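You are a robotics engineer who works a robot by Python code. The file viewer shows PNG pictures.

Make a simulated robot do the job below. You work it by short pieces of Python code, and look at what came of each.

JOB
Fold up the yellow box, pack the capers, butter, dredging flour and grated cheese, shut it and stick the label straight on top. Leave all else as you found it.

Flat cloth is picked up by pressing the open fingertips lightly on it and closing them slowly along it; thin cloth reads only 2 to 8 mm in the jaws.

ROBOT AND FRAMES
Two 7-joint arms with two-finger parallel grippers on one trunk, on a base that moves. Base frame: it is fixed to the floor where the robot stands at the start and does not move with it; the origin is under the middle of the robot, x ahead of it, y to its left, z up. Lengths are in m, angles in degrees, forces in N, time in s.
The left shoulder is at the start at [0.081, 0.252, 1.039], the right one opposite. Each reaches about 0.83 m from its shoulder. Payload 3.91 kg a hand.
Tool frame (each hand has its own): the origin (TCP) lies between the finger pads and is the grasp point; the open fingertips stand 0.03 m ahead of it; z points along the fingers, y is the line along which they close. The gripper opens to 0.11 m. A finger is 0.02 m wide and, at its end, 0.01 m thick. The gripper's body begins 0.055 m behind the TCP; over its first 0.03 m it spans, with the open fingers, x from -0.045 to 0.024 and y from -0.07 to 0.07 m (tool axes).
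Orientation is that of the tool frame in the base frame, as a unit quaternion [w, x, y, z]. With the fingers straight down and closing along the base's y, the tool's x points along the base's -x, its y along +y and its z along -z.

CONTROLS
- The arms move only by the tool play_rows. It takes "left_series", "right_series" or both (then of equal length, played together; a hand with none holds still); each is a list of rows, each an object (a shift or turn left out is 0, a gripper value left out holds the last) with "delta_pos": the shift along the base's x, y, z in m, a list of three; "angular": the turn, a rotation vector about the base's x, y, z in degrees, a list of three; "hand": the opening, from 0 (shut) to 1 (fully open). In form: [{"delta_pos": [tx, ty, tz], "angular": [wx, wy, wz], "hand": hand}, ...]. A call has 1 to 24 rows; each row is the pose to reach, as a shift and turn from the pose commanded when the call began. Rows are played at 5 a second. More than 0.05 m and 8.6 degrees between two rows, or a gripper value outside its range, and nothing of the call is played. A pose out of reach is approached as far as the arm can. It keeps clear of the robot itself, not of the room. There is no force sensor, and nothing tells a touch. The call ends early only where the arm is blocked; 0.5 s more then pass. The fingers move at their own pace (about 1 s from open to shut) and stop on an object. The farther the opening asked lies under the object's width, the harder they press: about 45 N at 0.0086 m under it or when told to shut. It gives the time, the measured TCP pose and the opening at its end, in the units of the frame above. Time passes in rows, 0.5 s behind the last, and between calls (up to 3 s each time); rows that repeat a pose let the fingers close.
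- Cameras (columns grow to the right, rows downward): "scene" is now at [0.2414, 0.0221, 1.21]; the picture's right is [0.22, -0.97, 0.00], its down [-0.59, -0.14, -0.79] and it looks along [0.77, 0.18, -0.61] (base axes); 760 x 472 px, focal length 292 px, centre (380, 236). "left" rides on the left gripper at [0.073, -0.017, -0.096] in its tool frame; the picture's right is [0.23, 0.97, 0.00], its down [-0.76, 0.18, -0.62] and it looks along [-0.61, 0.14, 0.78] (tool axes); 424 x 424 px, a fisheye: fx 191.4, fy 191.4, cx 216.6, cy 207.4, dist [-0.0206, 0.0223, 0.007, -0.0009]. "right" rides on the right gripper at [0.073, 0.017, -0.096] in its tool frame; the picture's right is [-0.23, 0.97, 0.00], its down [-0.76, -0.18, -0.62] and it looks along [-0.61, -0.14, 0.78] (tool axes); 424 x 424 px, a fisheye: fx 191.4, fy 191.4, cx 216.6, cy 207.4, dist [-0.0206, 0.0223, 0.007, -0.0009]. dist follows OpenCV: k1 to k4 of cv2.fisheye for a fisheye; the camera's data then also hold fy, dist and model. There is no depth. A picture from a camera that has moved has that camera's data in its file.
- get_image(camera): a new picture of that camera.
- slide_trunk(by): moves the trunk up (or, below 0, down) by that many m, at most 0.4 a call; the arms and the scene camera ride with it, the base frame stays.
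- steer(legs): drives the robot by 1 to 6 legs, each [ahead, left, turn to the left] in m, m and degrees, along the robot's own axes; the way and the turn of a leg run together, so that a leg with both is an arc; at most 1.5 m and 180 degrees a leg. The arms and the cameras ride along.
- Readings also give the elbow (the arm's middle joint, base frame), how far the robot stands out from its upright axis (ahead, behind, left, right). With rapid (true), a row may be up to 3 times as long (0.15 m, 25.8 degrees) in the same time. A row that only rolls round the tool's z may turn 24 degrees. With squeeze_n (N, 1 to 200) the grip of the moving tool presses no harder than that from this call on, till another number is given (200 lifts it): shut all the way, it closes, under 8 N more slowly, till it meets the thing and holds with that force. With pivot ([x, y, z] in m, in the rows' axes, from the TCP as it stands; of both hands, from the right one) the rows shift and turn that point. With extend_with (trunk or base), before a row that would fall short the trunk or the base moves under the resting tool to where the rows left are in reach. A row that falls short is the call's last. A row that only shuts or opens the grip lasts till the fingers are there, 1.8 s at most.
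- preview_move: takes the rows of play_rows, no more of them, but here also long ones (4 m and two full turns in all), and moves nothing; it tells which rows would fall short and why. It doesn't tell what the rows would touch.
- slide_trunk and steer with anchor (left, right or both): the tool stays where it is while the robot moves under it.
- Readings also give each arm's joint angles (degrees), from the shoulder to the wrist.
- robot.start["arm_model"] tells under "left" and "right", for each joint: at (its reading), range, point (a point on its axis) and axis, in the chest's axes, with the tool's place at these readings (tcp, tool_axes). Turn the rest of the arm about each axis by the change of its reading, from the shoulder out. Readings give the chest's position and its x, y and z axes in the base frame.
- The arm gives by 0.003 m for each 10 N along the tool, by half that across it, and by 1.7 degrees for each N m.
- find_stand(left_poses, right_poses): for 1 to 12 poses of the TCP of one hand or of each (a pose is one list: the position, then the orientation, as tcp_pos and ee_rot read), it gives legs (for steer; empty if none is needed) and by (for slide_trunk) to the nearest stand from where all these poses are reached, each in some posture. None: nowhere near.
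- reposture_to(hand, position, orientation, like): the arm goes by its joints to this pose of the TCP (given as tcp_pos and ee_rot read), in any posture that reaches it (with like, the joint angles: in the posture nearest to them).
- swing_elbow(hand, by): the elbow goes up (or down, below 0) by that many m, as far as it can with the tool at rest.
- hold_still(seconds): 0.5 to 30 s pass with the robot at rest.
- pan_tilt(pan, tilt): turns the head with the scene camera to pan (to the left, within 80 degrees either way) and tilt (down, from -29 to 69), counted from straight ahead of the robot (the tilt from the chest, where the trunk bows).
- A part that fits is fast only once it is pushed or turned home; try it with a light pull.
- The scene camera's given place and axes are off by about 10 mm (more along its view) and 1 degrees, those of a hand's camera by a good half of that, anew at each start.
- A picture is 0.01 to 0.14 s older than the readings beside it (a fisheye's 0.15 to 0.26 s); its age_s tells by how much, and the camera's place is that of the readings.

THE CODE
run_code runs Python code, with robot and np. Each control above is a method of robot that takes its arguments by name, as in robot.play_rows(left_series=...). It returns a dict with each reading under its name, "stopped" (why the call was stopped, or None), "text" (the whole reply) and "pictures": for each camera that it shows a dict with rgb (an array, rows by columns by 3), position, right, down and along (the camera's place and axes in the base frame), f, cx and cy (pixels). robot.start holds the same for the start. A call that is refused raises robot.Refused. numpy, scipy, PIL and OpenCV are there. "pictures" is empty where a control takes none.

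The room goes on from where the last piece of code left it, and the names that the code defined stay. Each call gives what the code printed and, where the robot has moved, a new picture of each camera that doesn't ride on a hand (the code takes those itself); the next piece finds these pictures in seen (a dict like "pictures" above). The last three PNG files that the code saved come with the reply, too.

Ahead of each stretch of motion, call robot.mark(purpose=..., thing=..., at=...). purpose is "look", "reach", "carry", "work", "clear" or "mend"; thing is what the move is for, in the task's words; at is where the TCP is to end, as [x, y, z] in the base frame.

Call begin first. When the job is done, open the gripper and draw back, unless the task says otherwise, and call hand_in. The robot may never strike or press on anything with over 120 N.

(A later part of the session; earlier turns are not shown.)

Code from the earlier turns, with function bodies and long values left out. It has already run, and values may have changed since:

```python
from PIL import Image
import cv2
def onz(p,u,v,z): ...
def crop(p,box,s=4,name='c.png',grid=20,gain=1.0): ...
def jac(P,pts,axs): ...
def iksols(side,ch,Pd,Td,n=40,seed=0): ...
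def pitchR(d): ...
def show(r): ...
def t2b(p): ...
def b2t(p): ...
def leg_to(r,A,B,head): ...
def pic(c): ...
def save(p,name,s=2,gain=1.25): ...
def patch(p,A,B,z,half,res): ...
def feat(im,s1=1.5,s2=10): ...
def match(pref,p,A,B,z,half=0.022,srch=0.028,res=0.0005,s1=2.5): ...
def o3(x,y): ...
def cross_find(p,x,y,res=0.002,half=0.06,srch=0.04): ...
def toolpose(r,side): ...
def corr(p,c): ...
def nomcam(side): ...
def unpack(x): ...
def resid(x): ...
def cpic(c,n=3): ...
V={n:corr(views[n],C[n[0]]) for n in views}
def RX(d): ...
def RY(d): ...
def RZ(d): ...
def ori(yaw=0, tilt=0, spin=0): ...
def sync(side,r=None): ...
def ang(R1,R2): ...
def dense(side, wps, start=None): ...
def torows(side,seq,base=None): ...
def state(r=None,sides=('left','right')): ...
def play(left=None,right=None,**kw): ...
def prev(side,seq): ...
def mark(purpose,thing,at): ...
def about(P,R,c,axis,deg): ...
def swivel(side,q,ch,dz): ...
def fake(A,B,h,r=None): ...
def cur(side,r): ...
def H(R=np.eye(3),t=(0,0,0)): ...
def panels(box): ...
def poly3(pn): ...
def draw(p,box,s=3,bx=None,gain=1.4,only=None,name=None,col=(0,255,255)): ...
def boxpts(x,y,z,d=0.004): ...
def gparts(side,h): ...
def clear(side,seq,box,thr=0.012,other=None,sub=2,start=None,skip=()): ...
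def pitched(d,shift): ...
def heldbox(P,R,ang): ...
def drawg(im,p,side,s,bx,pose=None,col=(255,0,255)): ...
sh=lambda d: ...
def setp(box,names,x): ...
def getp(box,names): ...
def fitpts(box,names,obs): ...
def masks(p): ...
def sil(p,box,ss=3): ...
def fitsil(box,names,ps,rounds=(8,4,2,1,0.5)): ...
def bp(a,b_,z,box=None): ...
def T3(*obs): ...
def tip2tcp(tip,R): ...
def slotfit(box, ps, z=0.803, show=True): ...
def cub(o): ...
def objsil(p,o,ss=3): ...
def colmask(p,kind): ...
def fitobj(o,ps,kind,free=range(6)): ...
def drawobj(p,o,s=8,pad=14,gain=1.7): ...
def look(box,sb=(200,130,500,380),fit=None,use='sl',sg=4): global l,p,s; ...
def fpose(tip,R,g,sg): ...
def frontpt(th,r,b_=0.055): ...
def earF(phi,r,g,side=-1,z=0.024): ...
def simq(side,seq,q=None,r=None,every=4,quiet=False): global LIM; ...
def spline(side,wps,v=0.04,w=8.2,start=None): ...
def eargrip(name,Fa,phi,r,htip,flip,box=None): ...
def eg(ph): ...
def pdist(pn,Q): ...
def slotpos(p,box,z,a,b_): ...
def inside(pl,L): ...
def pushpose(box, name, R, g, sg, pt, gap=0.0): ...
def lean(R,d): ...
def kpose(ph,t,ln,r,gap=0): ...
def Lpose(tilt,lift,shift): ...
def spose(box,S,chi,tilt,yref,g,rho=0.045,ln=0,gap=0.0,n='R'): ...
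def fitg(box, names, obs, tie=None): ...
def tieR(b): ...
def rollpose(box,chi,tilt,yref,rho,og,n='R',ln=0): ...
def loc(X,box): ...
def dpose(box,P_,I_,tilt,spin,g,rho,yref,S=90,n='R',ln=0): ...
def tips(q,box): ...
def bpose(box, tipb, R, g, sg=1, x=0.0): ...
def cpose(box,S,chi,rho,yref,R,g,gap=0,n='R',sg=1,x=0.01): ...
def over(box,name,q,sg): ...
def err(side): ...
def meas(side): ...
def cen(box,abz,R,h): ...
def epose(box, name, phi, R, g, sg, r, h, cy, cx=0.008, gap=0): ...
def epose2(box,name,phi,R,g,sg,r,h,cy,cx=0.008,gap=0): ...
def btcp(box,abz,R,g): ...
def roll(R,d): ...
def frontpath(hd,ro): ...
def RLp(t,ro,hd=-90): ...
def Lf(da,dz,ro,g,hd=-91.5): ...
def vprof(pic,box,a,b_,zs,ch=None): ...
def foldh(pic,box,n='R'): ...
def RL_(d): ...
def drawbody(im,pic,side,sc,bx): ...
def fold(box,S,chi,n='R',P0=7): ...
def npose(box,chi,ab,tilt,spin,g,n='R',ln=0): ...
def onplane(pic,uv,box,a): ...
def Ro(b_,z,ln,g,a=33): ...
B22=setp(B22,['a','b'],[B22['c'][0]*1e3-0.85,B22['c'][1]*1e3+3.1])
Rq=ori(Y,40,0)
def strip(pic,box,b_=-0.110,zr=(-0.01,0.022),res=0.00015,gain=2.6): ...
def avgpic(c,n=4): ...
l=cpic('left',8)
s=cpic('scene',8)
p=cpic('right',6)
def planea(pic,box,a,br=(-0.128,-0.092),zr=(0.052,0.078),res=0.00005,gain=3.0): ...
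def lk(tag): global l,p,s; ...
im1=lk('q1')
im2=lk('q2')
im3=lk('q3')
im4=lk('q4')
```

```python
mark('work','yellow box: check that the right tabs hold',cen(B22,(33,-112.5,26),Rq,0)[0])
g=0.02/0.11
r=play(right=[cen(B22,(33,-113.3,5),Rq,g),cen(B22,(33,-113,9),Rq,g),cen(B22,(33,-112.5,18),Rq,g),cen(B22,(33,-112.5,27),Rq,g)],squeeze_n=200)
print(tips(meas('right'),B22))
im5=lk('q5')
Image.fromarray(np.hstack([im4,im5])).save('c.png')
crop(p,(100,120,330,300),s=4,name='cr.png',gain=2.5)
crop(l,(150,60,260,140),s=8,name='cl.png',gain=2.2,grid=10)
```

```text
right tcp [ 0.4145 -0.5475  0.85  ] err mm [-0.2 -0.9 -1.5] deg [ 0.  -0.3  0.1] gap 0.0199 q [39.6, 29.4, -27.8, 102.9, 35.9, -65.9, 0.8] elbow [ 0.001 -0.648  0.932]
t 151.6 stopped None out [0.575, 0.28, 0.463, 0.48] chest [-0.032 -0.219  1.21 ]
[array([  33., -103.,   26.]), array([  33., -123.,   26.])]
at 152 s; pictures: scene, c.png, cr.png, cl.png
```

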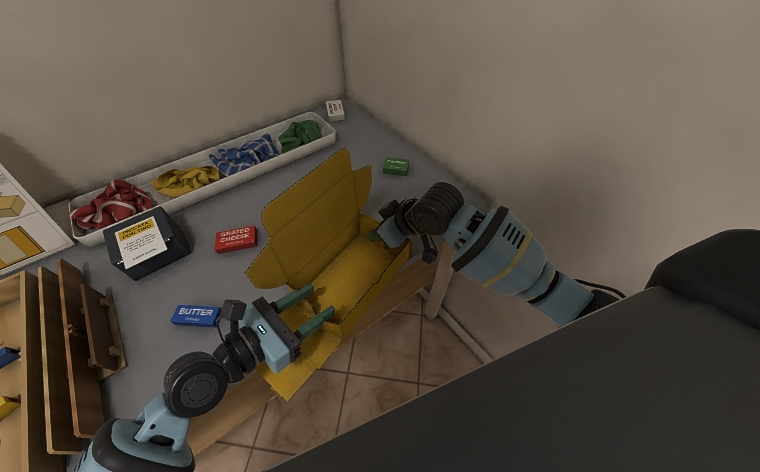

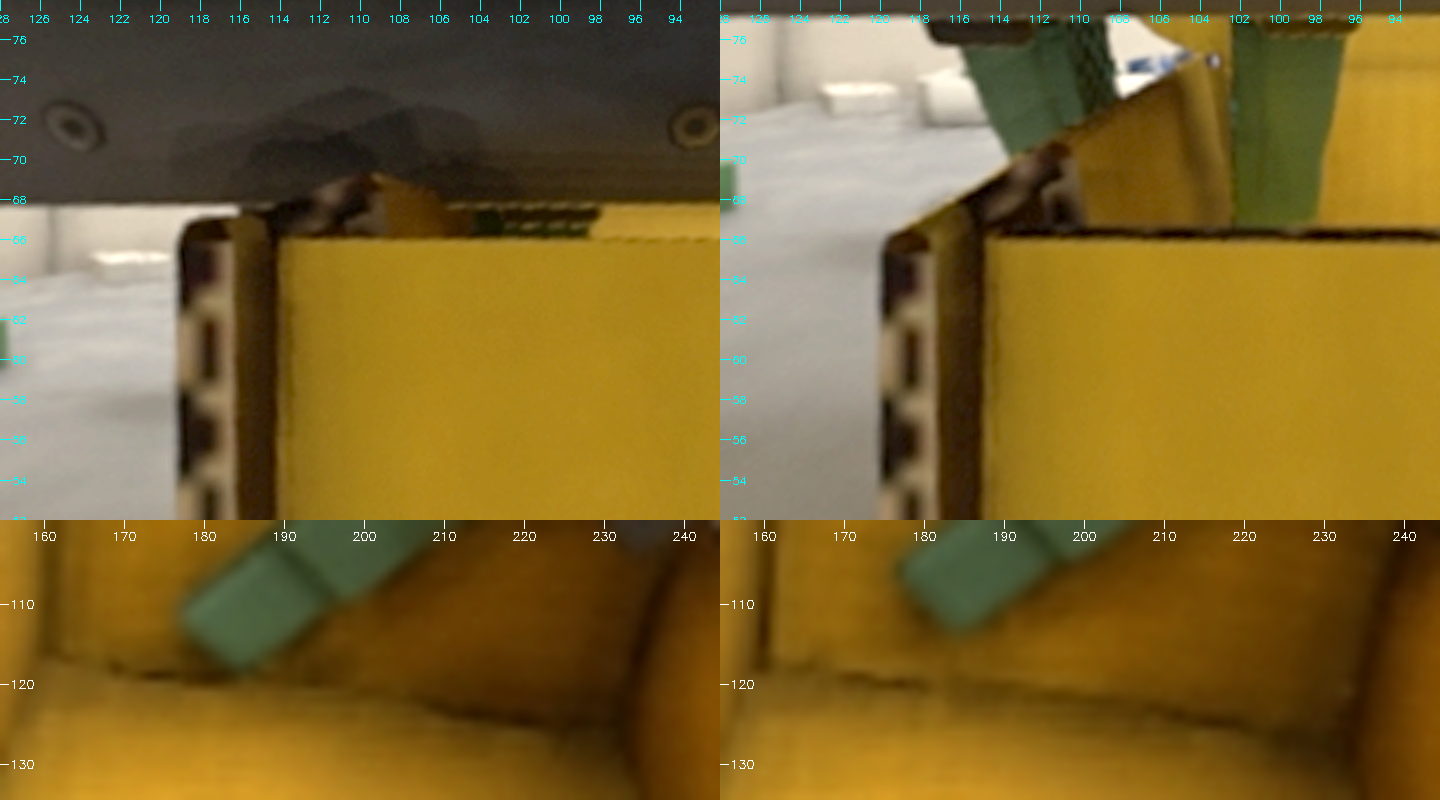

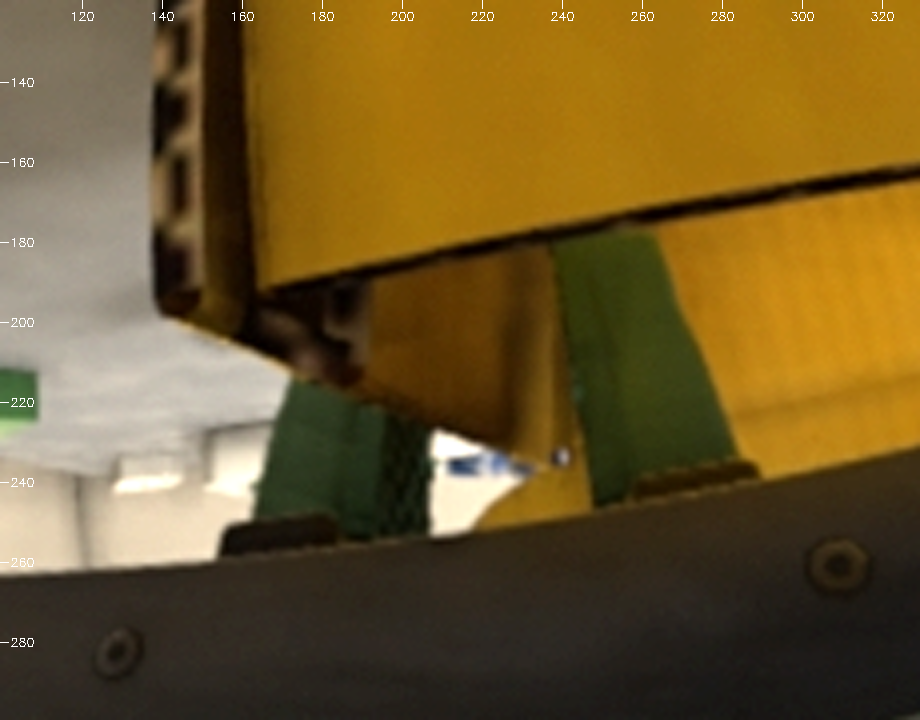

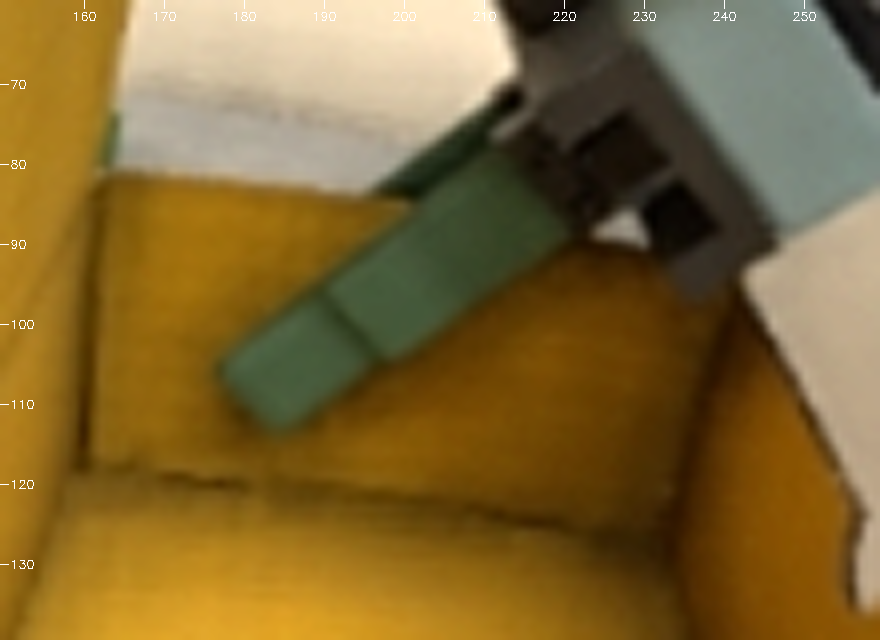

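```python
ims=[]
for k in ('l0','r0','l2','r2','l3','r3','r4','blk_r','blk_l','sq_r','p2_l','pin_l'):
    im=np.clip(V[k]['rgb']*1.6,0,255).astype(np.uint8).copy(); cv2.putText(im,k,(5,20),0,0.7,(0,255,255),2); ims.append(im)
Image.fromarray(np.vstack([np.hstack(ims[i:i+4]) for i in (0,4,8)])).save('c.png')
```

```text
at 152 s; pictures: c.png
```

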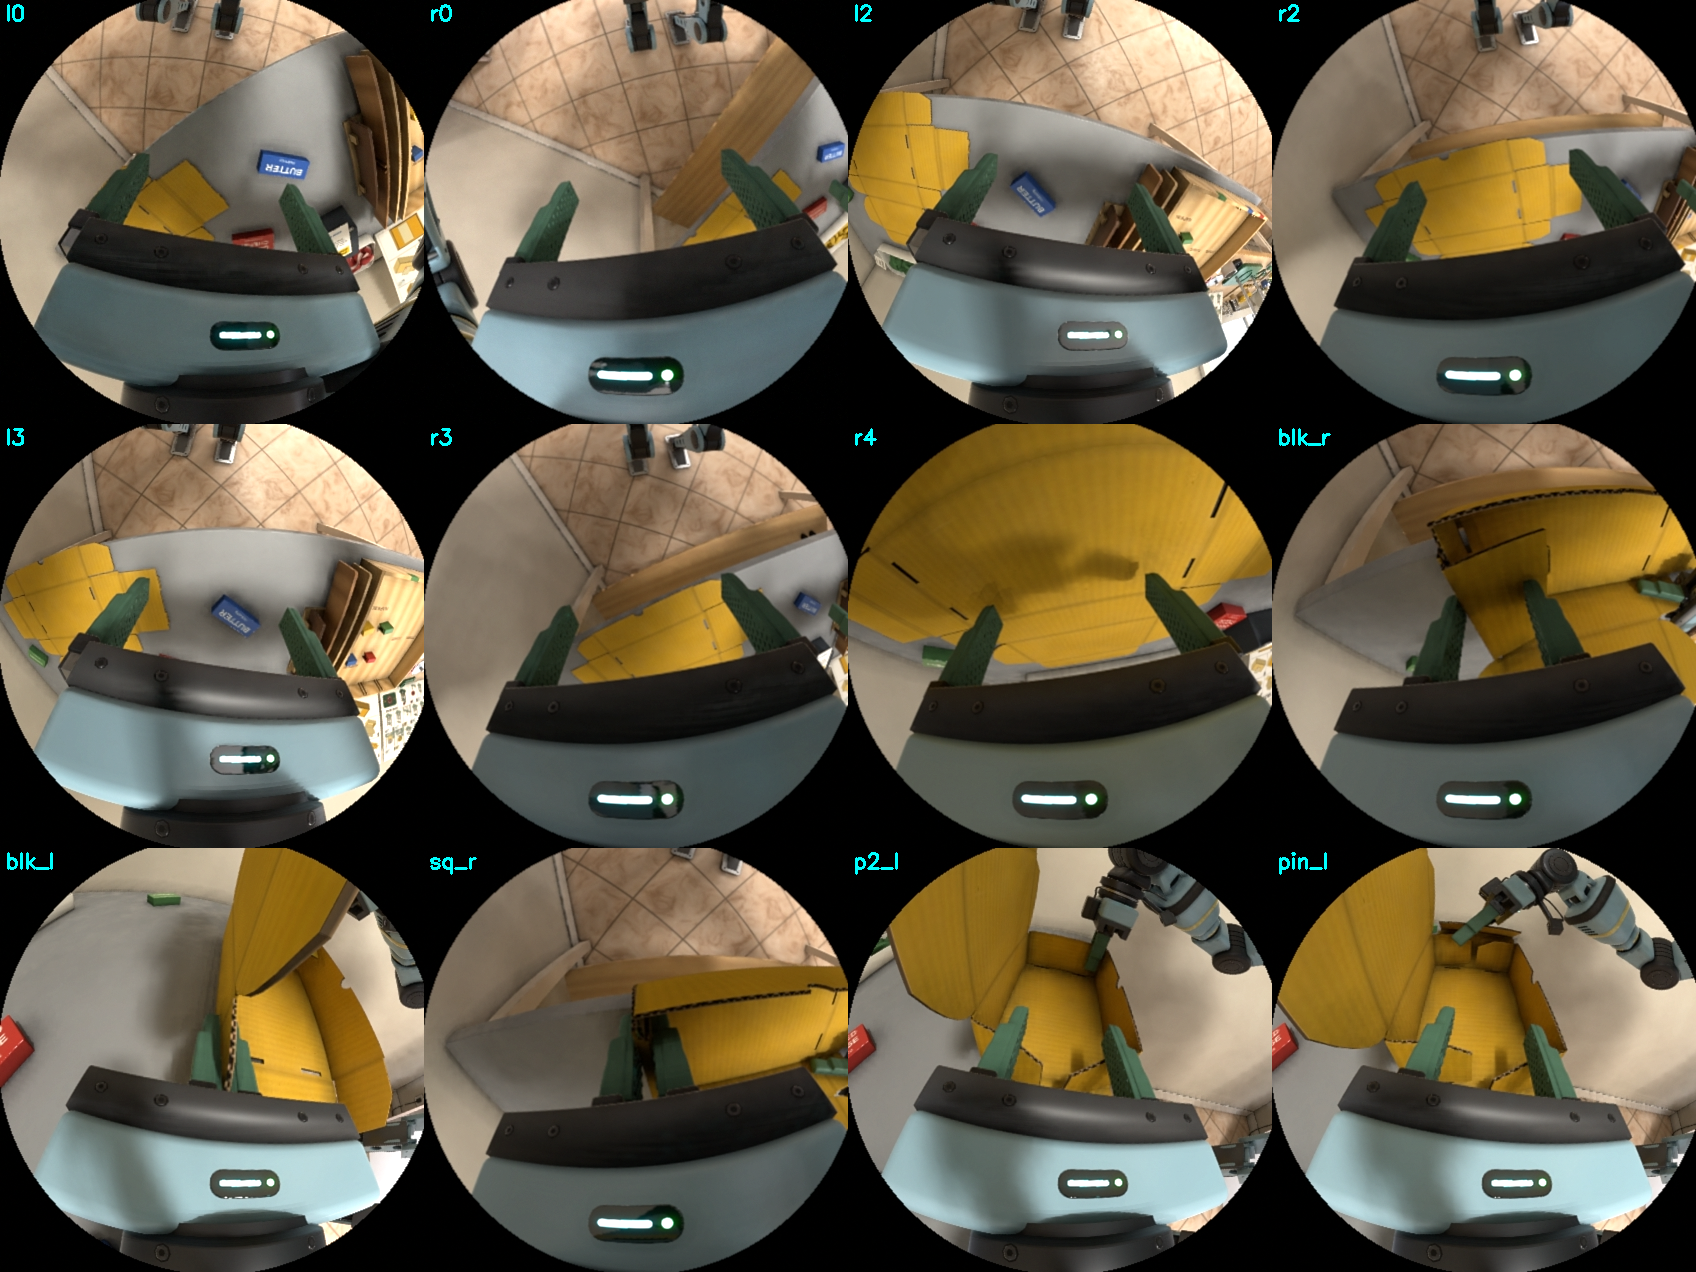

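```python
def topv(pic,uv,yaw,z=0.803,rng=0.05,res=0.0002,gain=1.6):
    X=onz(pic,uv,z); X=np.array(X).ravel()
    return X
a=crop(V['blk_l'],(230,185,350,255),s=9,name=None,gain=1.6,grid=10)
b=crop(V['r4'],(310,40,400,170),s=7,name=None,gain=2.0,grid=10)
Image.fromarray(a).save('c.png'); Image.fromarray(b).save('cr.png')
```

```text
at 152 s; pictures: c.png, cr.png
```

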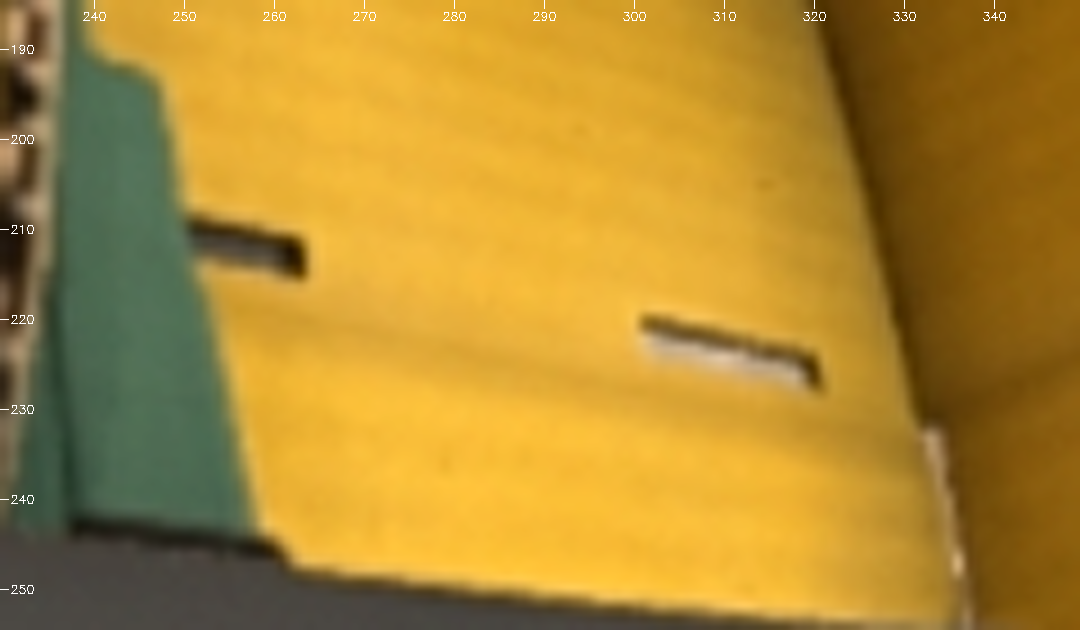

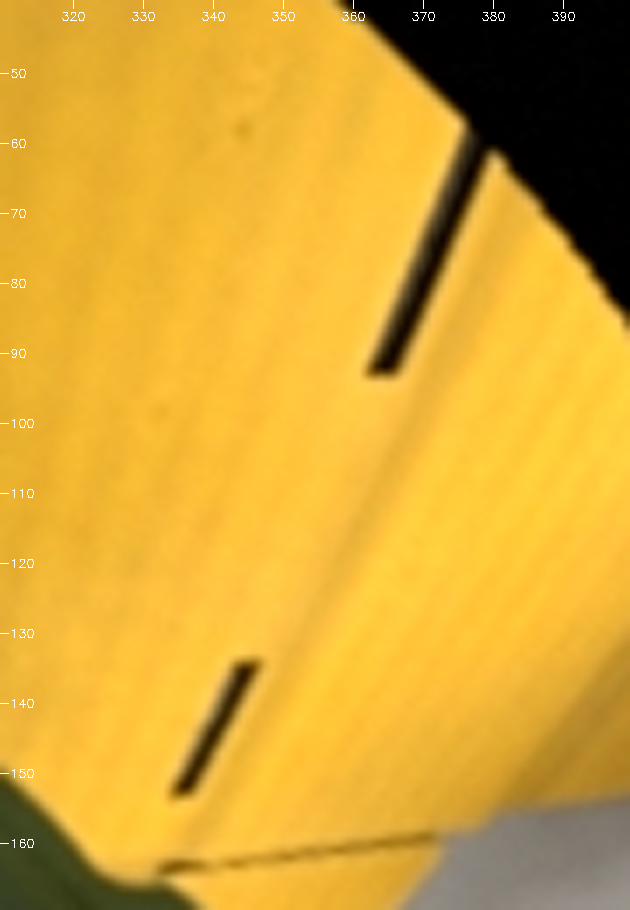

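```python
def pz(pic,uv,z=0.803): return b2t(onz(pic,uv[0],uv[1],z))
pic=V['blk_l']
c1,c2=pz(pic,(262,220.5)),pz(pic,(320,231.3))
d=(c2-c1)/np.linalg.norm(c2-c1); n=np.array([-d[1],d[0],0])
for nm,uv in dict(in1=(255,209.0),out1=(255,214.0),in1e=(263,210.6),out1e=(263.3,215.3),in2=(301,219.3),out2=(302,223.7),in2e=(320,223.7),out2e=(320.5,228)).items():
    X=pz(pic,uv)-c1; print(nm,np.round([X@d*1e3,X@n*1e3],1))
pic=V['r4']
c1,c2=pz(pic,(368.5,97)),pz(pic,(340,152))
d=(c2-c1)/np.linalg.norm(c2-c1); n=np.array([-d[1],d[0],0])
for nm,uv in dict(i=(361.3,93),o=(366,92.7),i2=(342.8,134),o2=(346.6,133.7),i3=(333.6,153.3),o3=(337,153)).items():
    X=pz(pic,uv)-c1; print(nm,np.round([X@d*1e3,X@n*1e3],1))
```

```text
in1 [-6.4 10.2]
out1 [-6.5  5.1]
in1e [ 1.4 10.3]
out1e [1.5 5.5]
in2 [43.1  9.4]
out2 [43.6  4.7]
in2e [68.3  8.9]
out2e [67.9  3.9]
i [-3.3 -8.3]
o [-3.7 -4.2]
i2 [39.7 -7.9]
o2 [39.6 -3.9]
i3 [67.3 -7.1]
o3 [67.5 -3.1]
at 152 s; pictures: none, as the robot has not moved
```

```python
l=cpic('left',6); s=cpic('scene',6)
a=draw(l,B22,s=6,bx=(100,150,310,250),gain=1.5,only=['K','F','KL','FL','L','base'])
b=crop(l,(100,150,310,250),s=6,name=None,gain=1.5,grid=10)
Image.fromarray(np.vstack([b,a])).save('cl.png')
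draw(s,B22,s=5,bx=(230,130,430,340),gain=1.5,name='c.png',only=['K','F','KL','FL','L','T','base','SR'])
draw(l,B22,s=4,bx=(0,0,310,220),gain=1.5,name='cr.png',only=['K','F','KL','FL','L','T','base','SR','DL'])
```

```text
Traceback (most recent call last):
  File "code148", line 1, in <module>
    l=cpic('left',6); s=cpic('scene',6)
  File "code17", line 2, in cpic
    def cpic(c,n=3): return corr(avgpic(c,n),CAL[c])
                                 ~~~~~~^^^^^
  File "code135", line 2, in avgpic
    ps=[pic(c) for _ in range(n)]; p=dict(ps[-1]); p['rgb']=np.mean([q['rgb'].astype(float) for q in ps],0).round().astype(np.uint8); return p
        ~~~^^^
TypeError: 'dict' object is not callable
at 152 s; pictures: none, as the robot has not moved
```

```python
def _pic(c): return robot.get_image(camera=c)['pictures'][c]
pic=_pic
def avgpic(c,n):
    ps=[_pic(c) for _ in range(n)]; p=dict(ps[-1]); p['rgb']=np.mean([q['rgb'].astype(float) for q in ps],0).round().astype(np.uint8); return p
l=cpic('left',6); s=cpic('scene',6)
a=draw(l,B22,s=6,bx=(100,150,310,250),gain=1.5,only=['K','F','KL','FL','L','base'])
b=crop(l,(100,150,310,250),s=6,name=None,gain=1.5,grid=10)
Image.fromarray(np.vstack([b,a])).save('cl.png')
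draw(s,B22,s=5,bx=(230,130,430,340),gain=1.5,name='c.png',only=['K','F','KL','FL','L','T','base','SR'])
draw(l,B22,s=4,bx=(0,0,310,220),gain=1.5,name='cr.png',only=['K','F','KL','FL','L','T','base','SR','DL'])
```

```text
at 152 s; pictures: cl.png, c.png, cr.png
```

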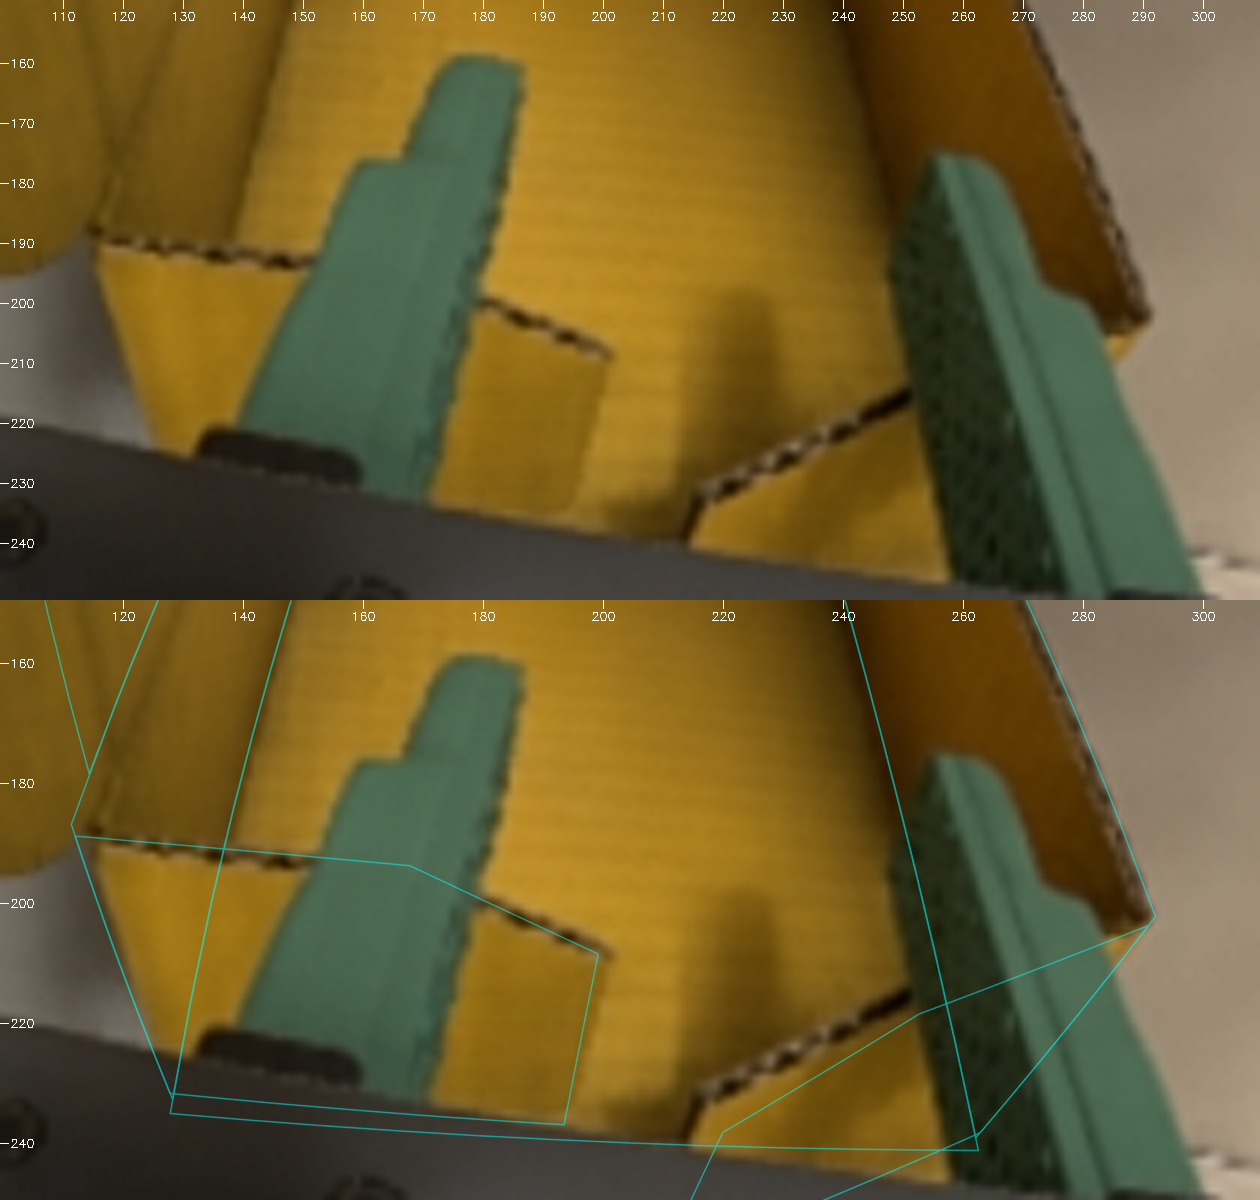

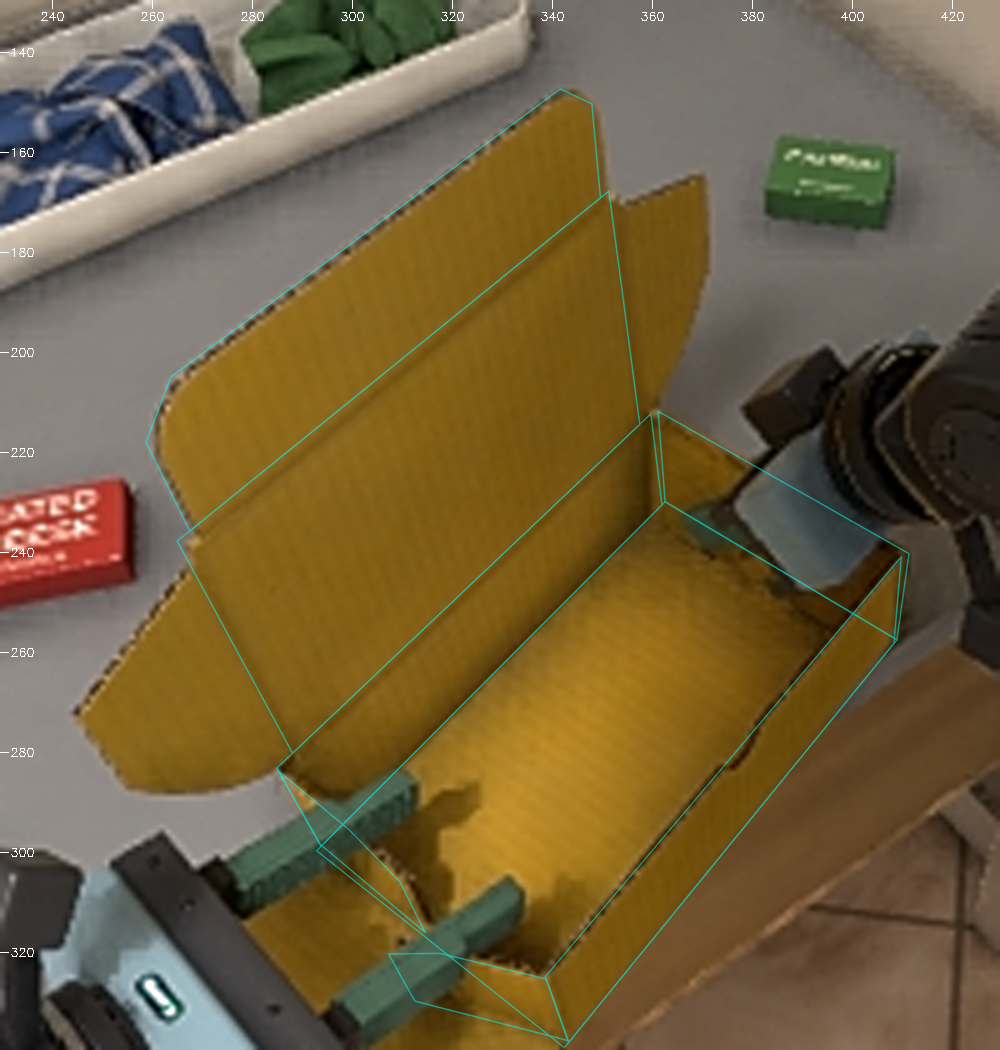

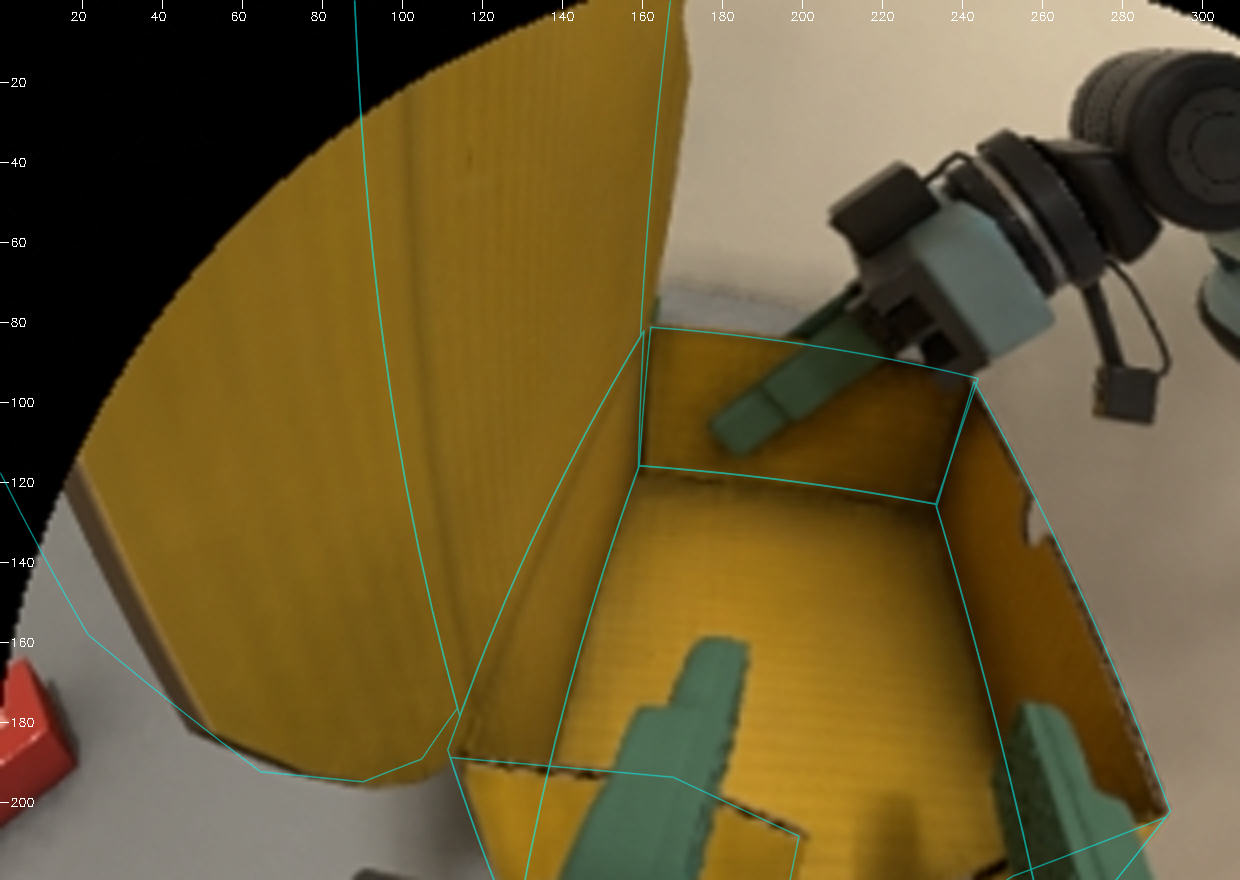

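```python
mark('work','yellow box: press the right tabs into their slots',cen(B22,(33,-113,-4),Rq,0)[0])
g=0.0095/0.11
r=play(right=[cen(B22,(33,-113,z),Rq,g) for z in (27,25,22,14,7,1,-4,-4)],squeeze_n=200)
print(tips(meas('right'),B22))
im6=lk('q6')
r=play(right=[cen(B22,(33,-113,-4),Rq,0)]*2,squeeze_n=28)
print(tips(meas('right'),B22))
im7=lk('q7')
Image.fromarray(np.hstack([im6,im7])).save('c.png')
```

```text
right tcp [ 0.4142 -0.5491  0.838 ] err mm [-0.6 -2.1 17.5] deg [-0.6  1.3  0.3] gap 0.01 q [39.8, 29.0, -28.6, 100.6, 35.8, -65.4, -0.1] elbow [ 0.003 -0.646  0.934]
t 153.9 stopped None out [0.572, 0.28, 0.463, 0.478] chest [-0.035 -0.217  1.21 ]
[array([  31., -110.,   13.]), array([  31., -120.,   13.])]
right tcp [ 0.4141 -0.5489  0.8378] err mm [-0.8 -1.9 17.3] deg [-0.5  1.5  0.3] gap 0.0088 q [39.9, 29.0, -28.6, 100.5, 35.9, -65.7, -0.1] elbow [ 0.006 -0.644  0.935]
t 154.7 stopped None out [0.571, 0.28, 0.463, 0.478] chest [-0.035 -0.217  1.21 ]
[array([  31., -110.,   13.]), array([  31., -119.,   13.])]
at 155 s; pictures: scene, c.png
```

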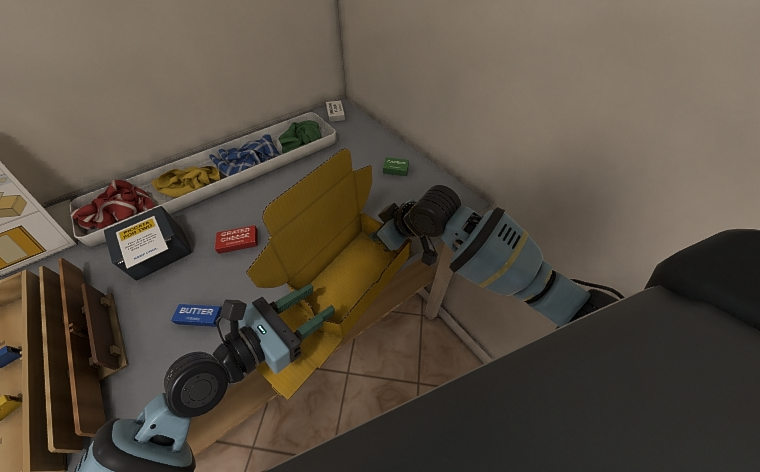

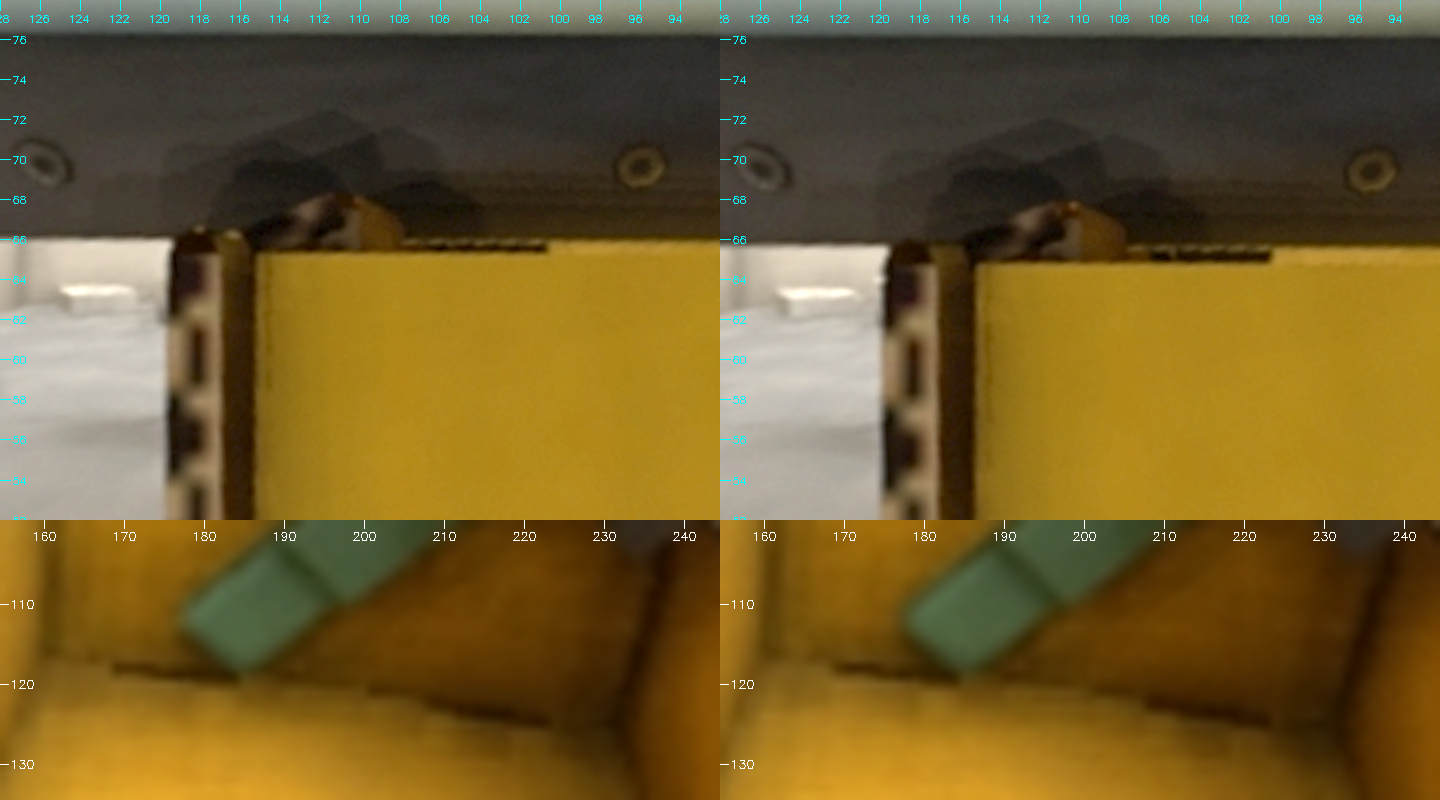

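```python
mark('work','yellow box: check that the right tabs hold',cen(B22,(33,-113,27),Rq,0)[0])
g=0.02/0.11
r=play(right=[cen(B22,(33,-113,-4),Rq,g),cen(B22,(33,-113,4),Rq,g),cen(B22,(33,-113,16),Rq,g),cen(B22,(33,-113,27),Rq,g)],squeeze_n=200)
print(tips(meas('right'),B22))
im8=lk('q8')
Image.fromarray(np.hstack([im5,im8])).save('c.png')
crop(p,(100,120,330,300),s=4,name='cr.png',gain=2.5)
crop(l,(150,60,260,140),s=8,name='cl.png',gain=2.2,grid=10)
```

```text
right tcp [ 0.4149 -0.5486  0.8519] err mm [ 0.  -1.6  0.4] deg [ 0.1  0.  -0.2] gap 0.0199 q [39.8, 29.4, -27.8, 102.9, 35.9, -66.2, 1.1] elbow [ 0.006 -0.649  0.936]
t 156.2 stopped None out [0.575, 0.28, 0.463, 0.481] chest [-0.031 -0.219  1.209]
[array([  33., -105.,   27.]), array([  33., -125.,   27.])]
at 156 s; pictures: scene, c.png, cr.png, cl.png
```

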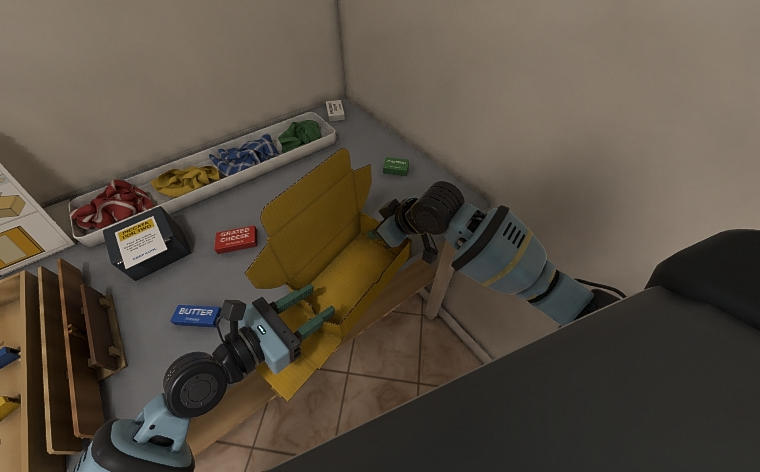

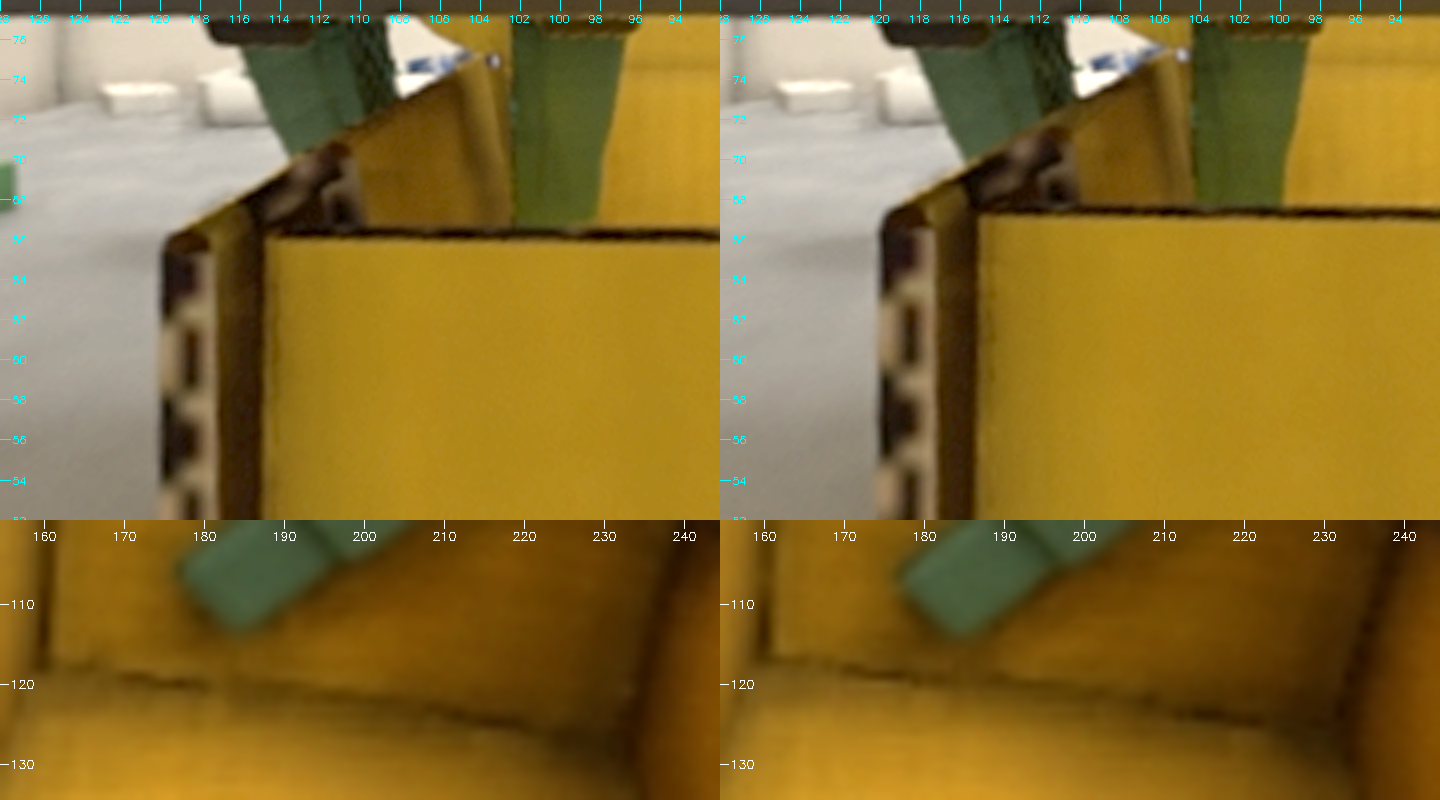

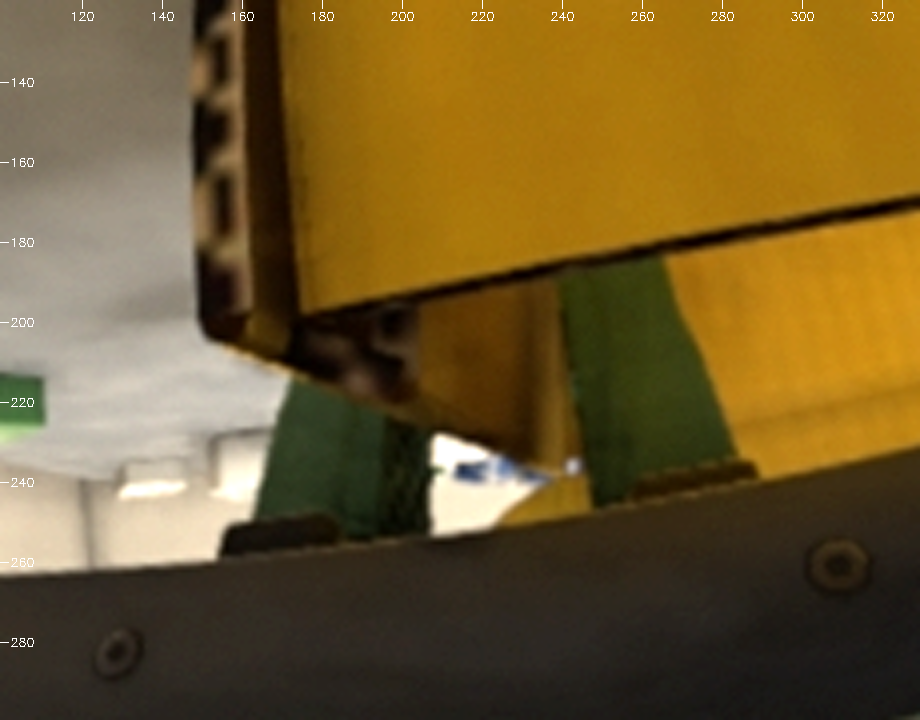

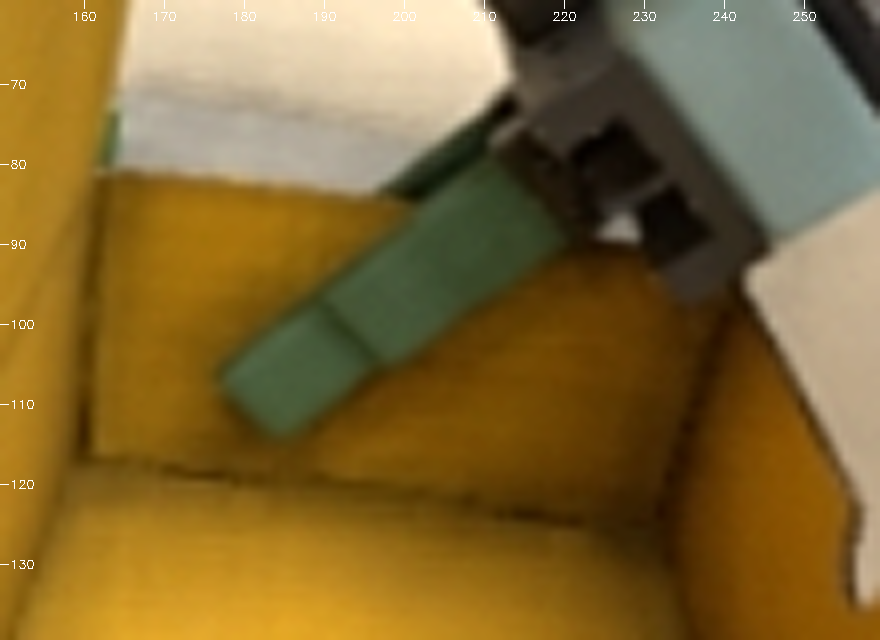

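```python
p=cpic('right',10)
ims=[planea(pp,B22,0.063,br=(-0.135,-0.085),zr=(0.0,0.08),res=0.00011,gain=2.6) for pp in (V['q5_r'],p)]
Image.fromarray(np.hstack(ims)).save('c.png')
# register the left pictures on the box's front wall and floor
ref=V['q0_l']; out=[]
for k in ('q0','q1','q3','q4','q5','q6','q7','q8'):
    A=cv2.cvtColor(ref['rgb'],cv2.COLOR_RGB2GRAY).astype(np.float32); Bq=cv2.cvtColor(V[k+'_l']['rgb'],cv2.COLOR_RGB2GRAY).astype(np.float32)
    m=np.zeros(A.shape,np.uint8); m[105:165,245:285]=1; m[20:78,152:180]=1; m[125:170,135:162]=1; m[125:170,228:250]=1
    M=np.eye(2,3,dtype=np.float32); cc,M=cv2.findTransformECC(A,Bq,M,cv2.MOTION_EUCLIDEAN,(3,100,1e-6),m,3)
    w=cv2.warpAffine(V[k+'_l']['rgb'],M,(424,424),flags=cv2.INTER_CUBIC+cv2.WARP_INVERSE_MAP); print(k,np.round(M@[200,120,1]-[200,120],2))
    im=crop({'rgb':w},(155,110,240,130),s=9,name=None,gain=2.3,grid=0); cv2.putText(im,k,(5,20),0,0.7,(0,255,255),2)
    for yy in (115,120,125): cv2.line(im,(0,int((yy-110+.5)*9)),(15,int((yy-110+.5)*9)),(0,255,255),1)
    out.append(im)
Image.fromarray(np.hstack([np.vstack(out[:4]),np.vstack(out[4:])])).save('cl.png')
```

```text
q0 [-0.  0.]
q1 [-0.06 -0.15]
q3 [-0.19 -0.28]
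q4 [-0.2  -0.39]
q5 [-0.36 -1.55]
q6 [-0.12 -0.35]
q7 [-0.14 -0.66]
q8 [-0.42 -2.03]
at 156 s; pictures: c.png, cl.png
```

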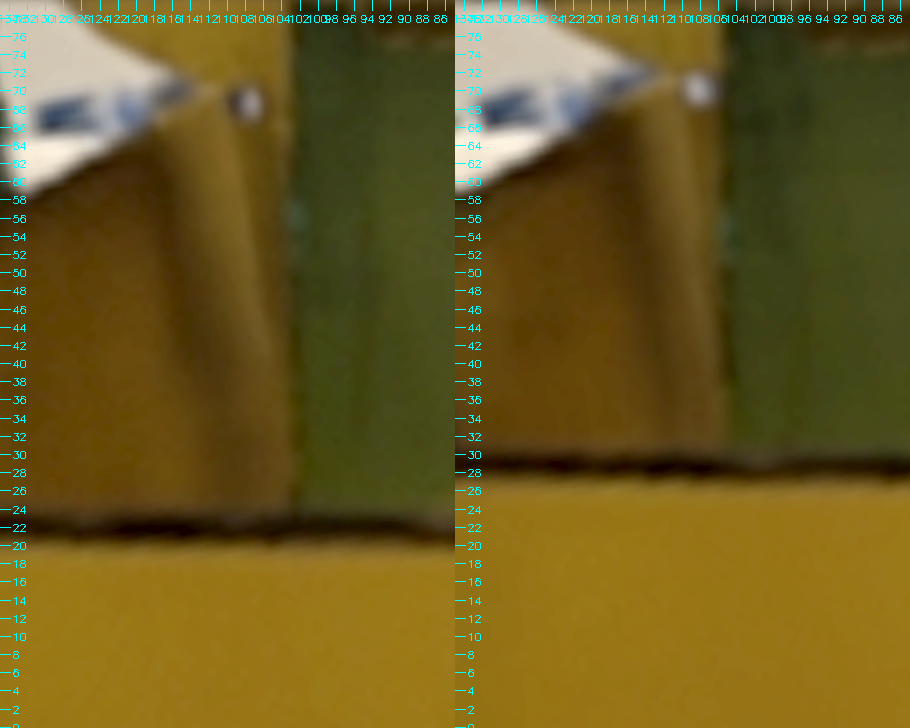

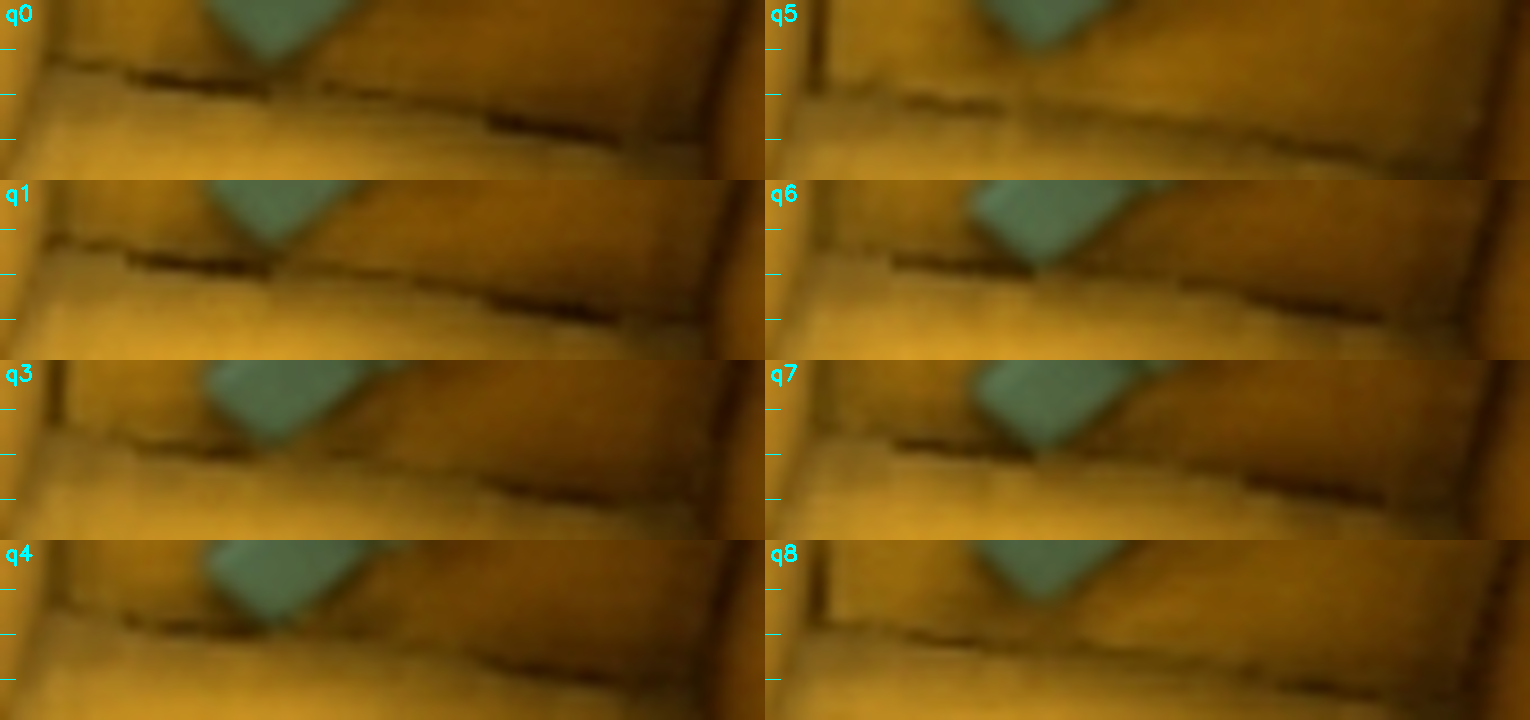

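```python
mark('work','yellow box: slide the right tabs into their slots',cen(B22,(33,-113.5,-2),Rq,0)[0])
g=0.021/0.11
r=play(right=[cen(B22,(33,-113.5,z),Rq,g) for z in (21,13,5,-2,-2)],squeeze_n=200)
def tipsf(side,box): 
    q=meas(side); g=q[2]*0.11; return [np.round(loc(q[0]+q[1]@np.array([0,sg*g/2,0.03]),box)*1e3,1) for sg in (1,-1)]
print(tipsf('right',B22)); ia=lk('q9')
r=play(right=[cen(B22,(33,-113.5,-2),Rq,0.0175/0.11)])
print(tipsf('right',B22)); ib=lk('q10')
Image.fromarray(np.hstack([ia,ib])).save('c.png')
```

```text
right tcp [ 0.4151 -0.5471  0.8388] err mm [ 0.1  0.4 16.3] deg [-0.2  0.7  0.1] gap 0.0214 q [39.5, 29.0, -28.5, 100.7, 35.7, -64.9, 0.2] elbow [ 0.004 -0.648  0.934]
t 157.4 stopped None out [0.575, 0.28, 0.463, 0.478] chest [-0.035 -0.217  1.21 ]
[array([  32.9, -102.5,   14.1]), array([  32.9, -123.9,   14.1])]
right tcp [ 0.4137 -0.5464  0.8392] err mm [-1.3  1.1 16.7] deg [-0.2  1.2  0.6] gap 0.0179 q [39.9, 29.0, -28.6, 100.6, 36.1, -65.5, 0.0] elbow [ 0.006 -0.648  0.936]
t 158.2 stopped None out [0.573, 0.28, 0.463, 0.478] chest [-0.035 -0.218  1.21 ]
[array([  31.5, -102.9,   14.3]), array([  31.6, -120.8,   14.3])]
at 158 s; pictures: scene, c.png
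```

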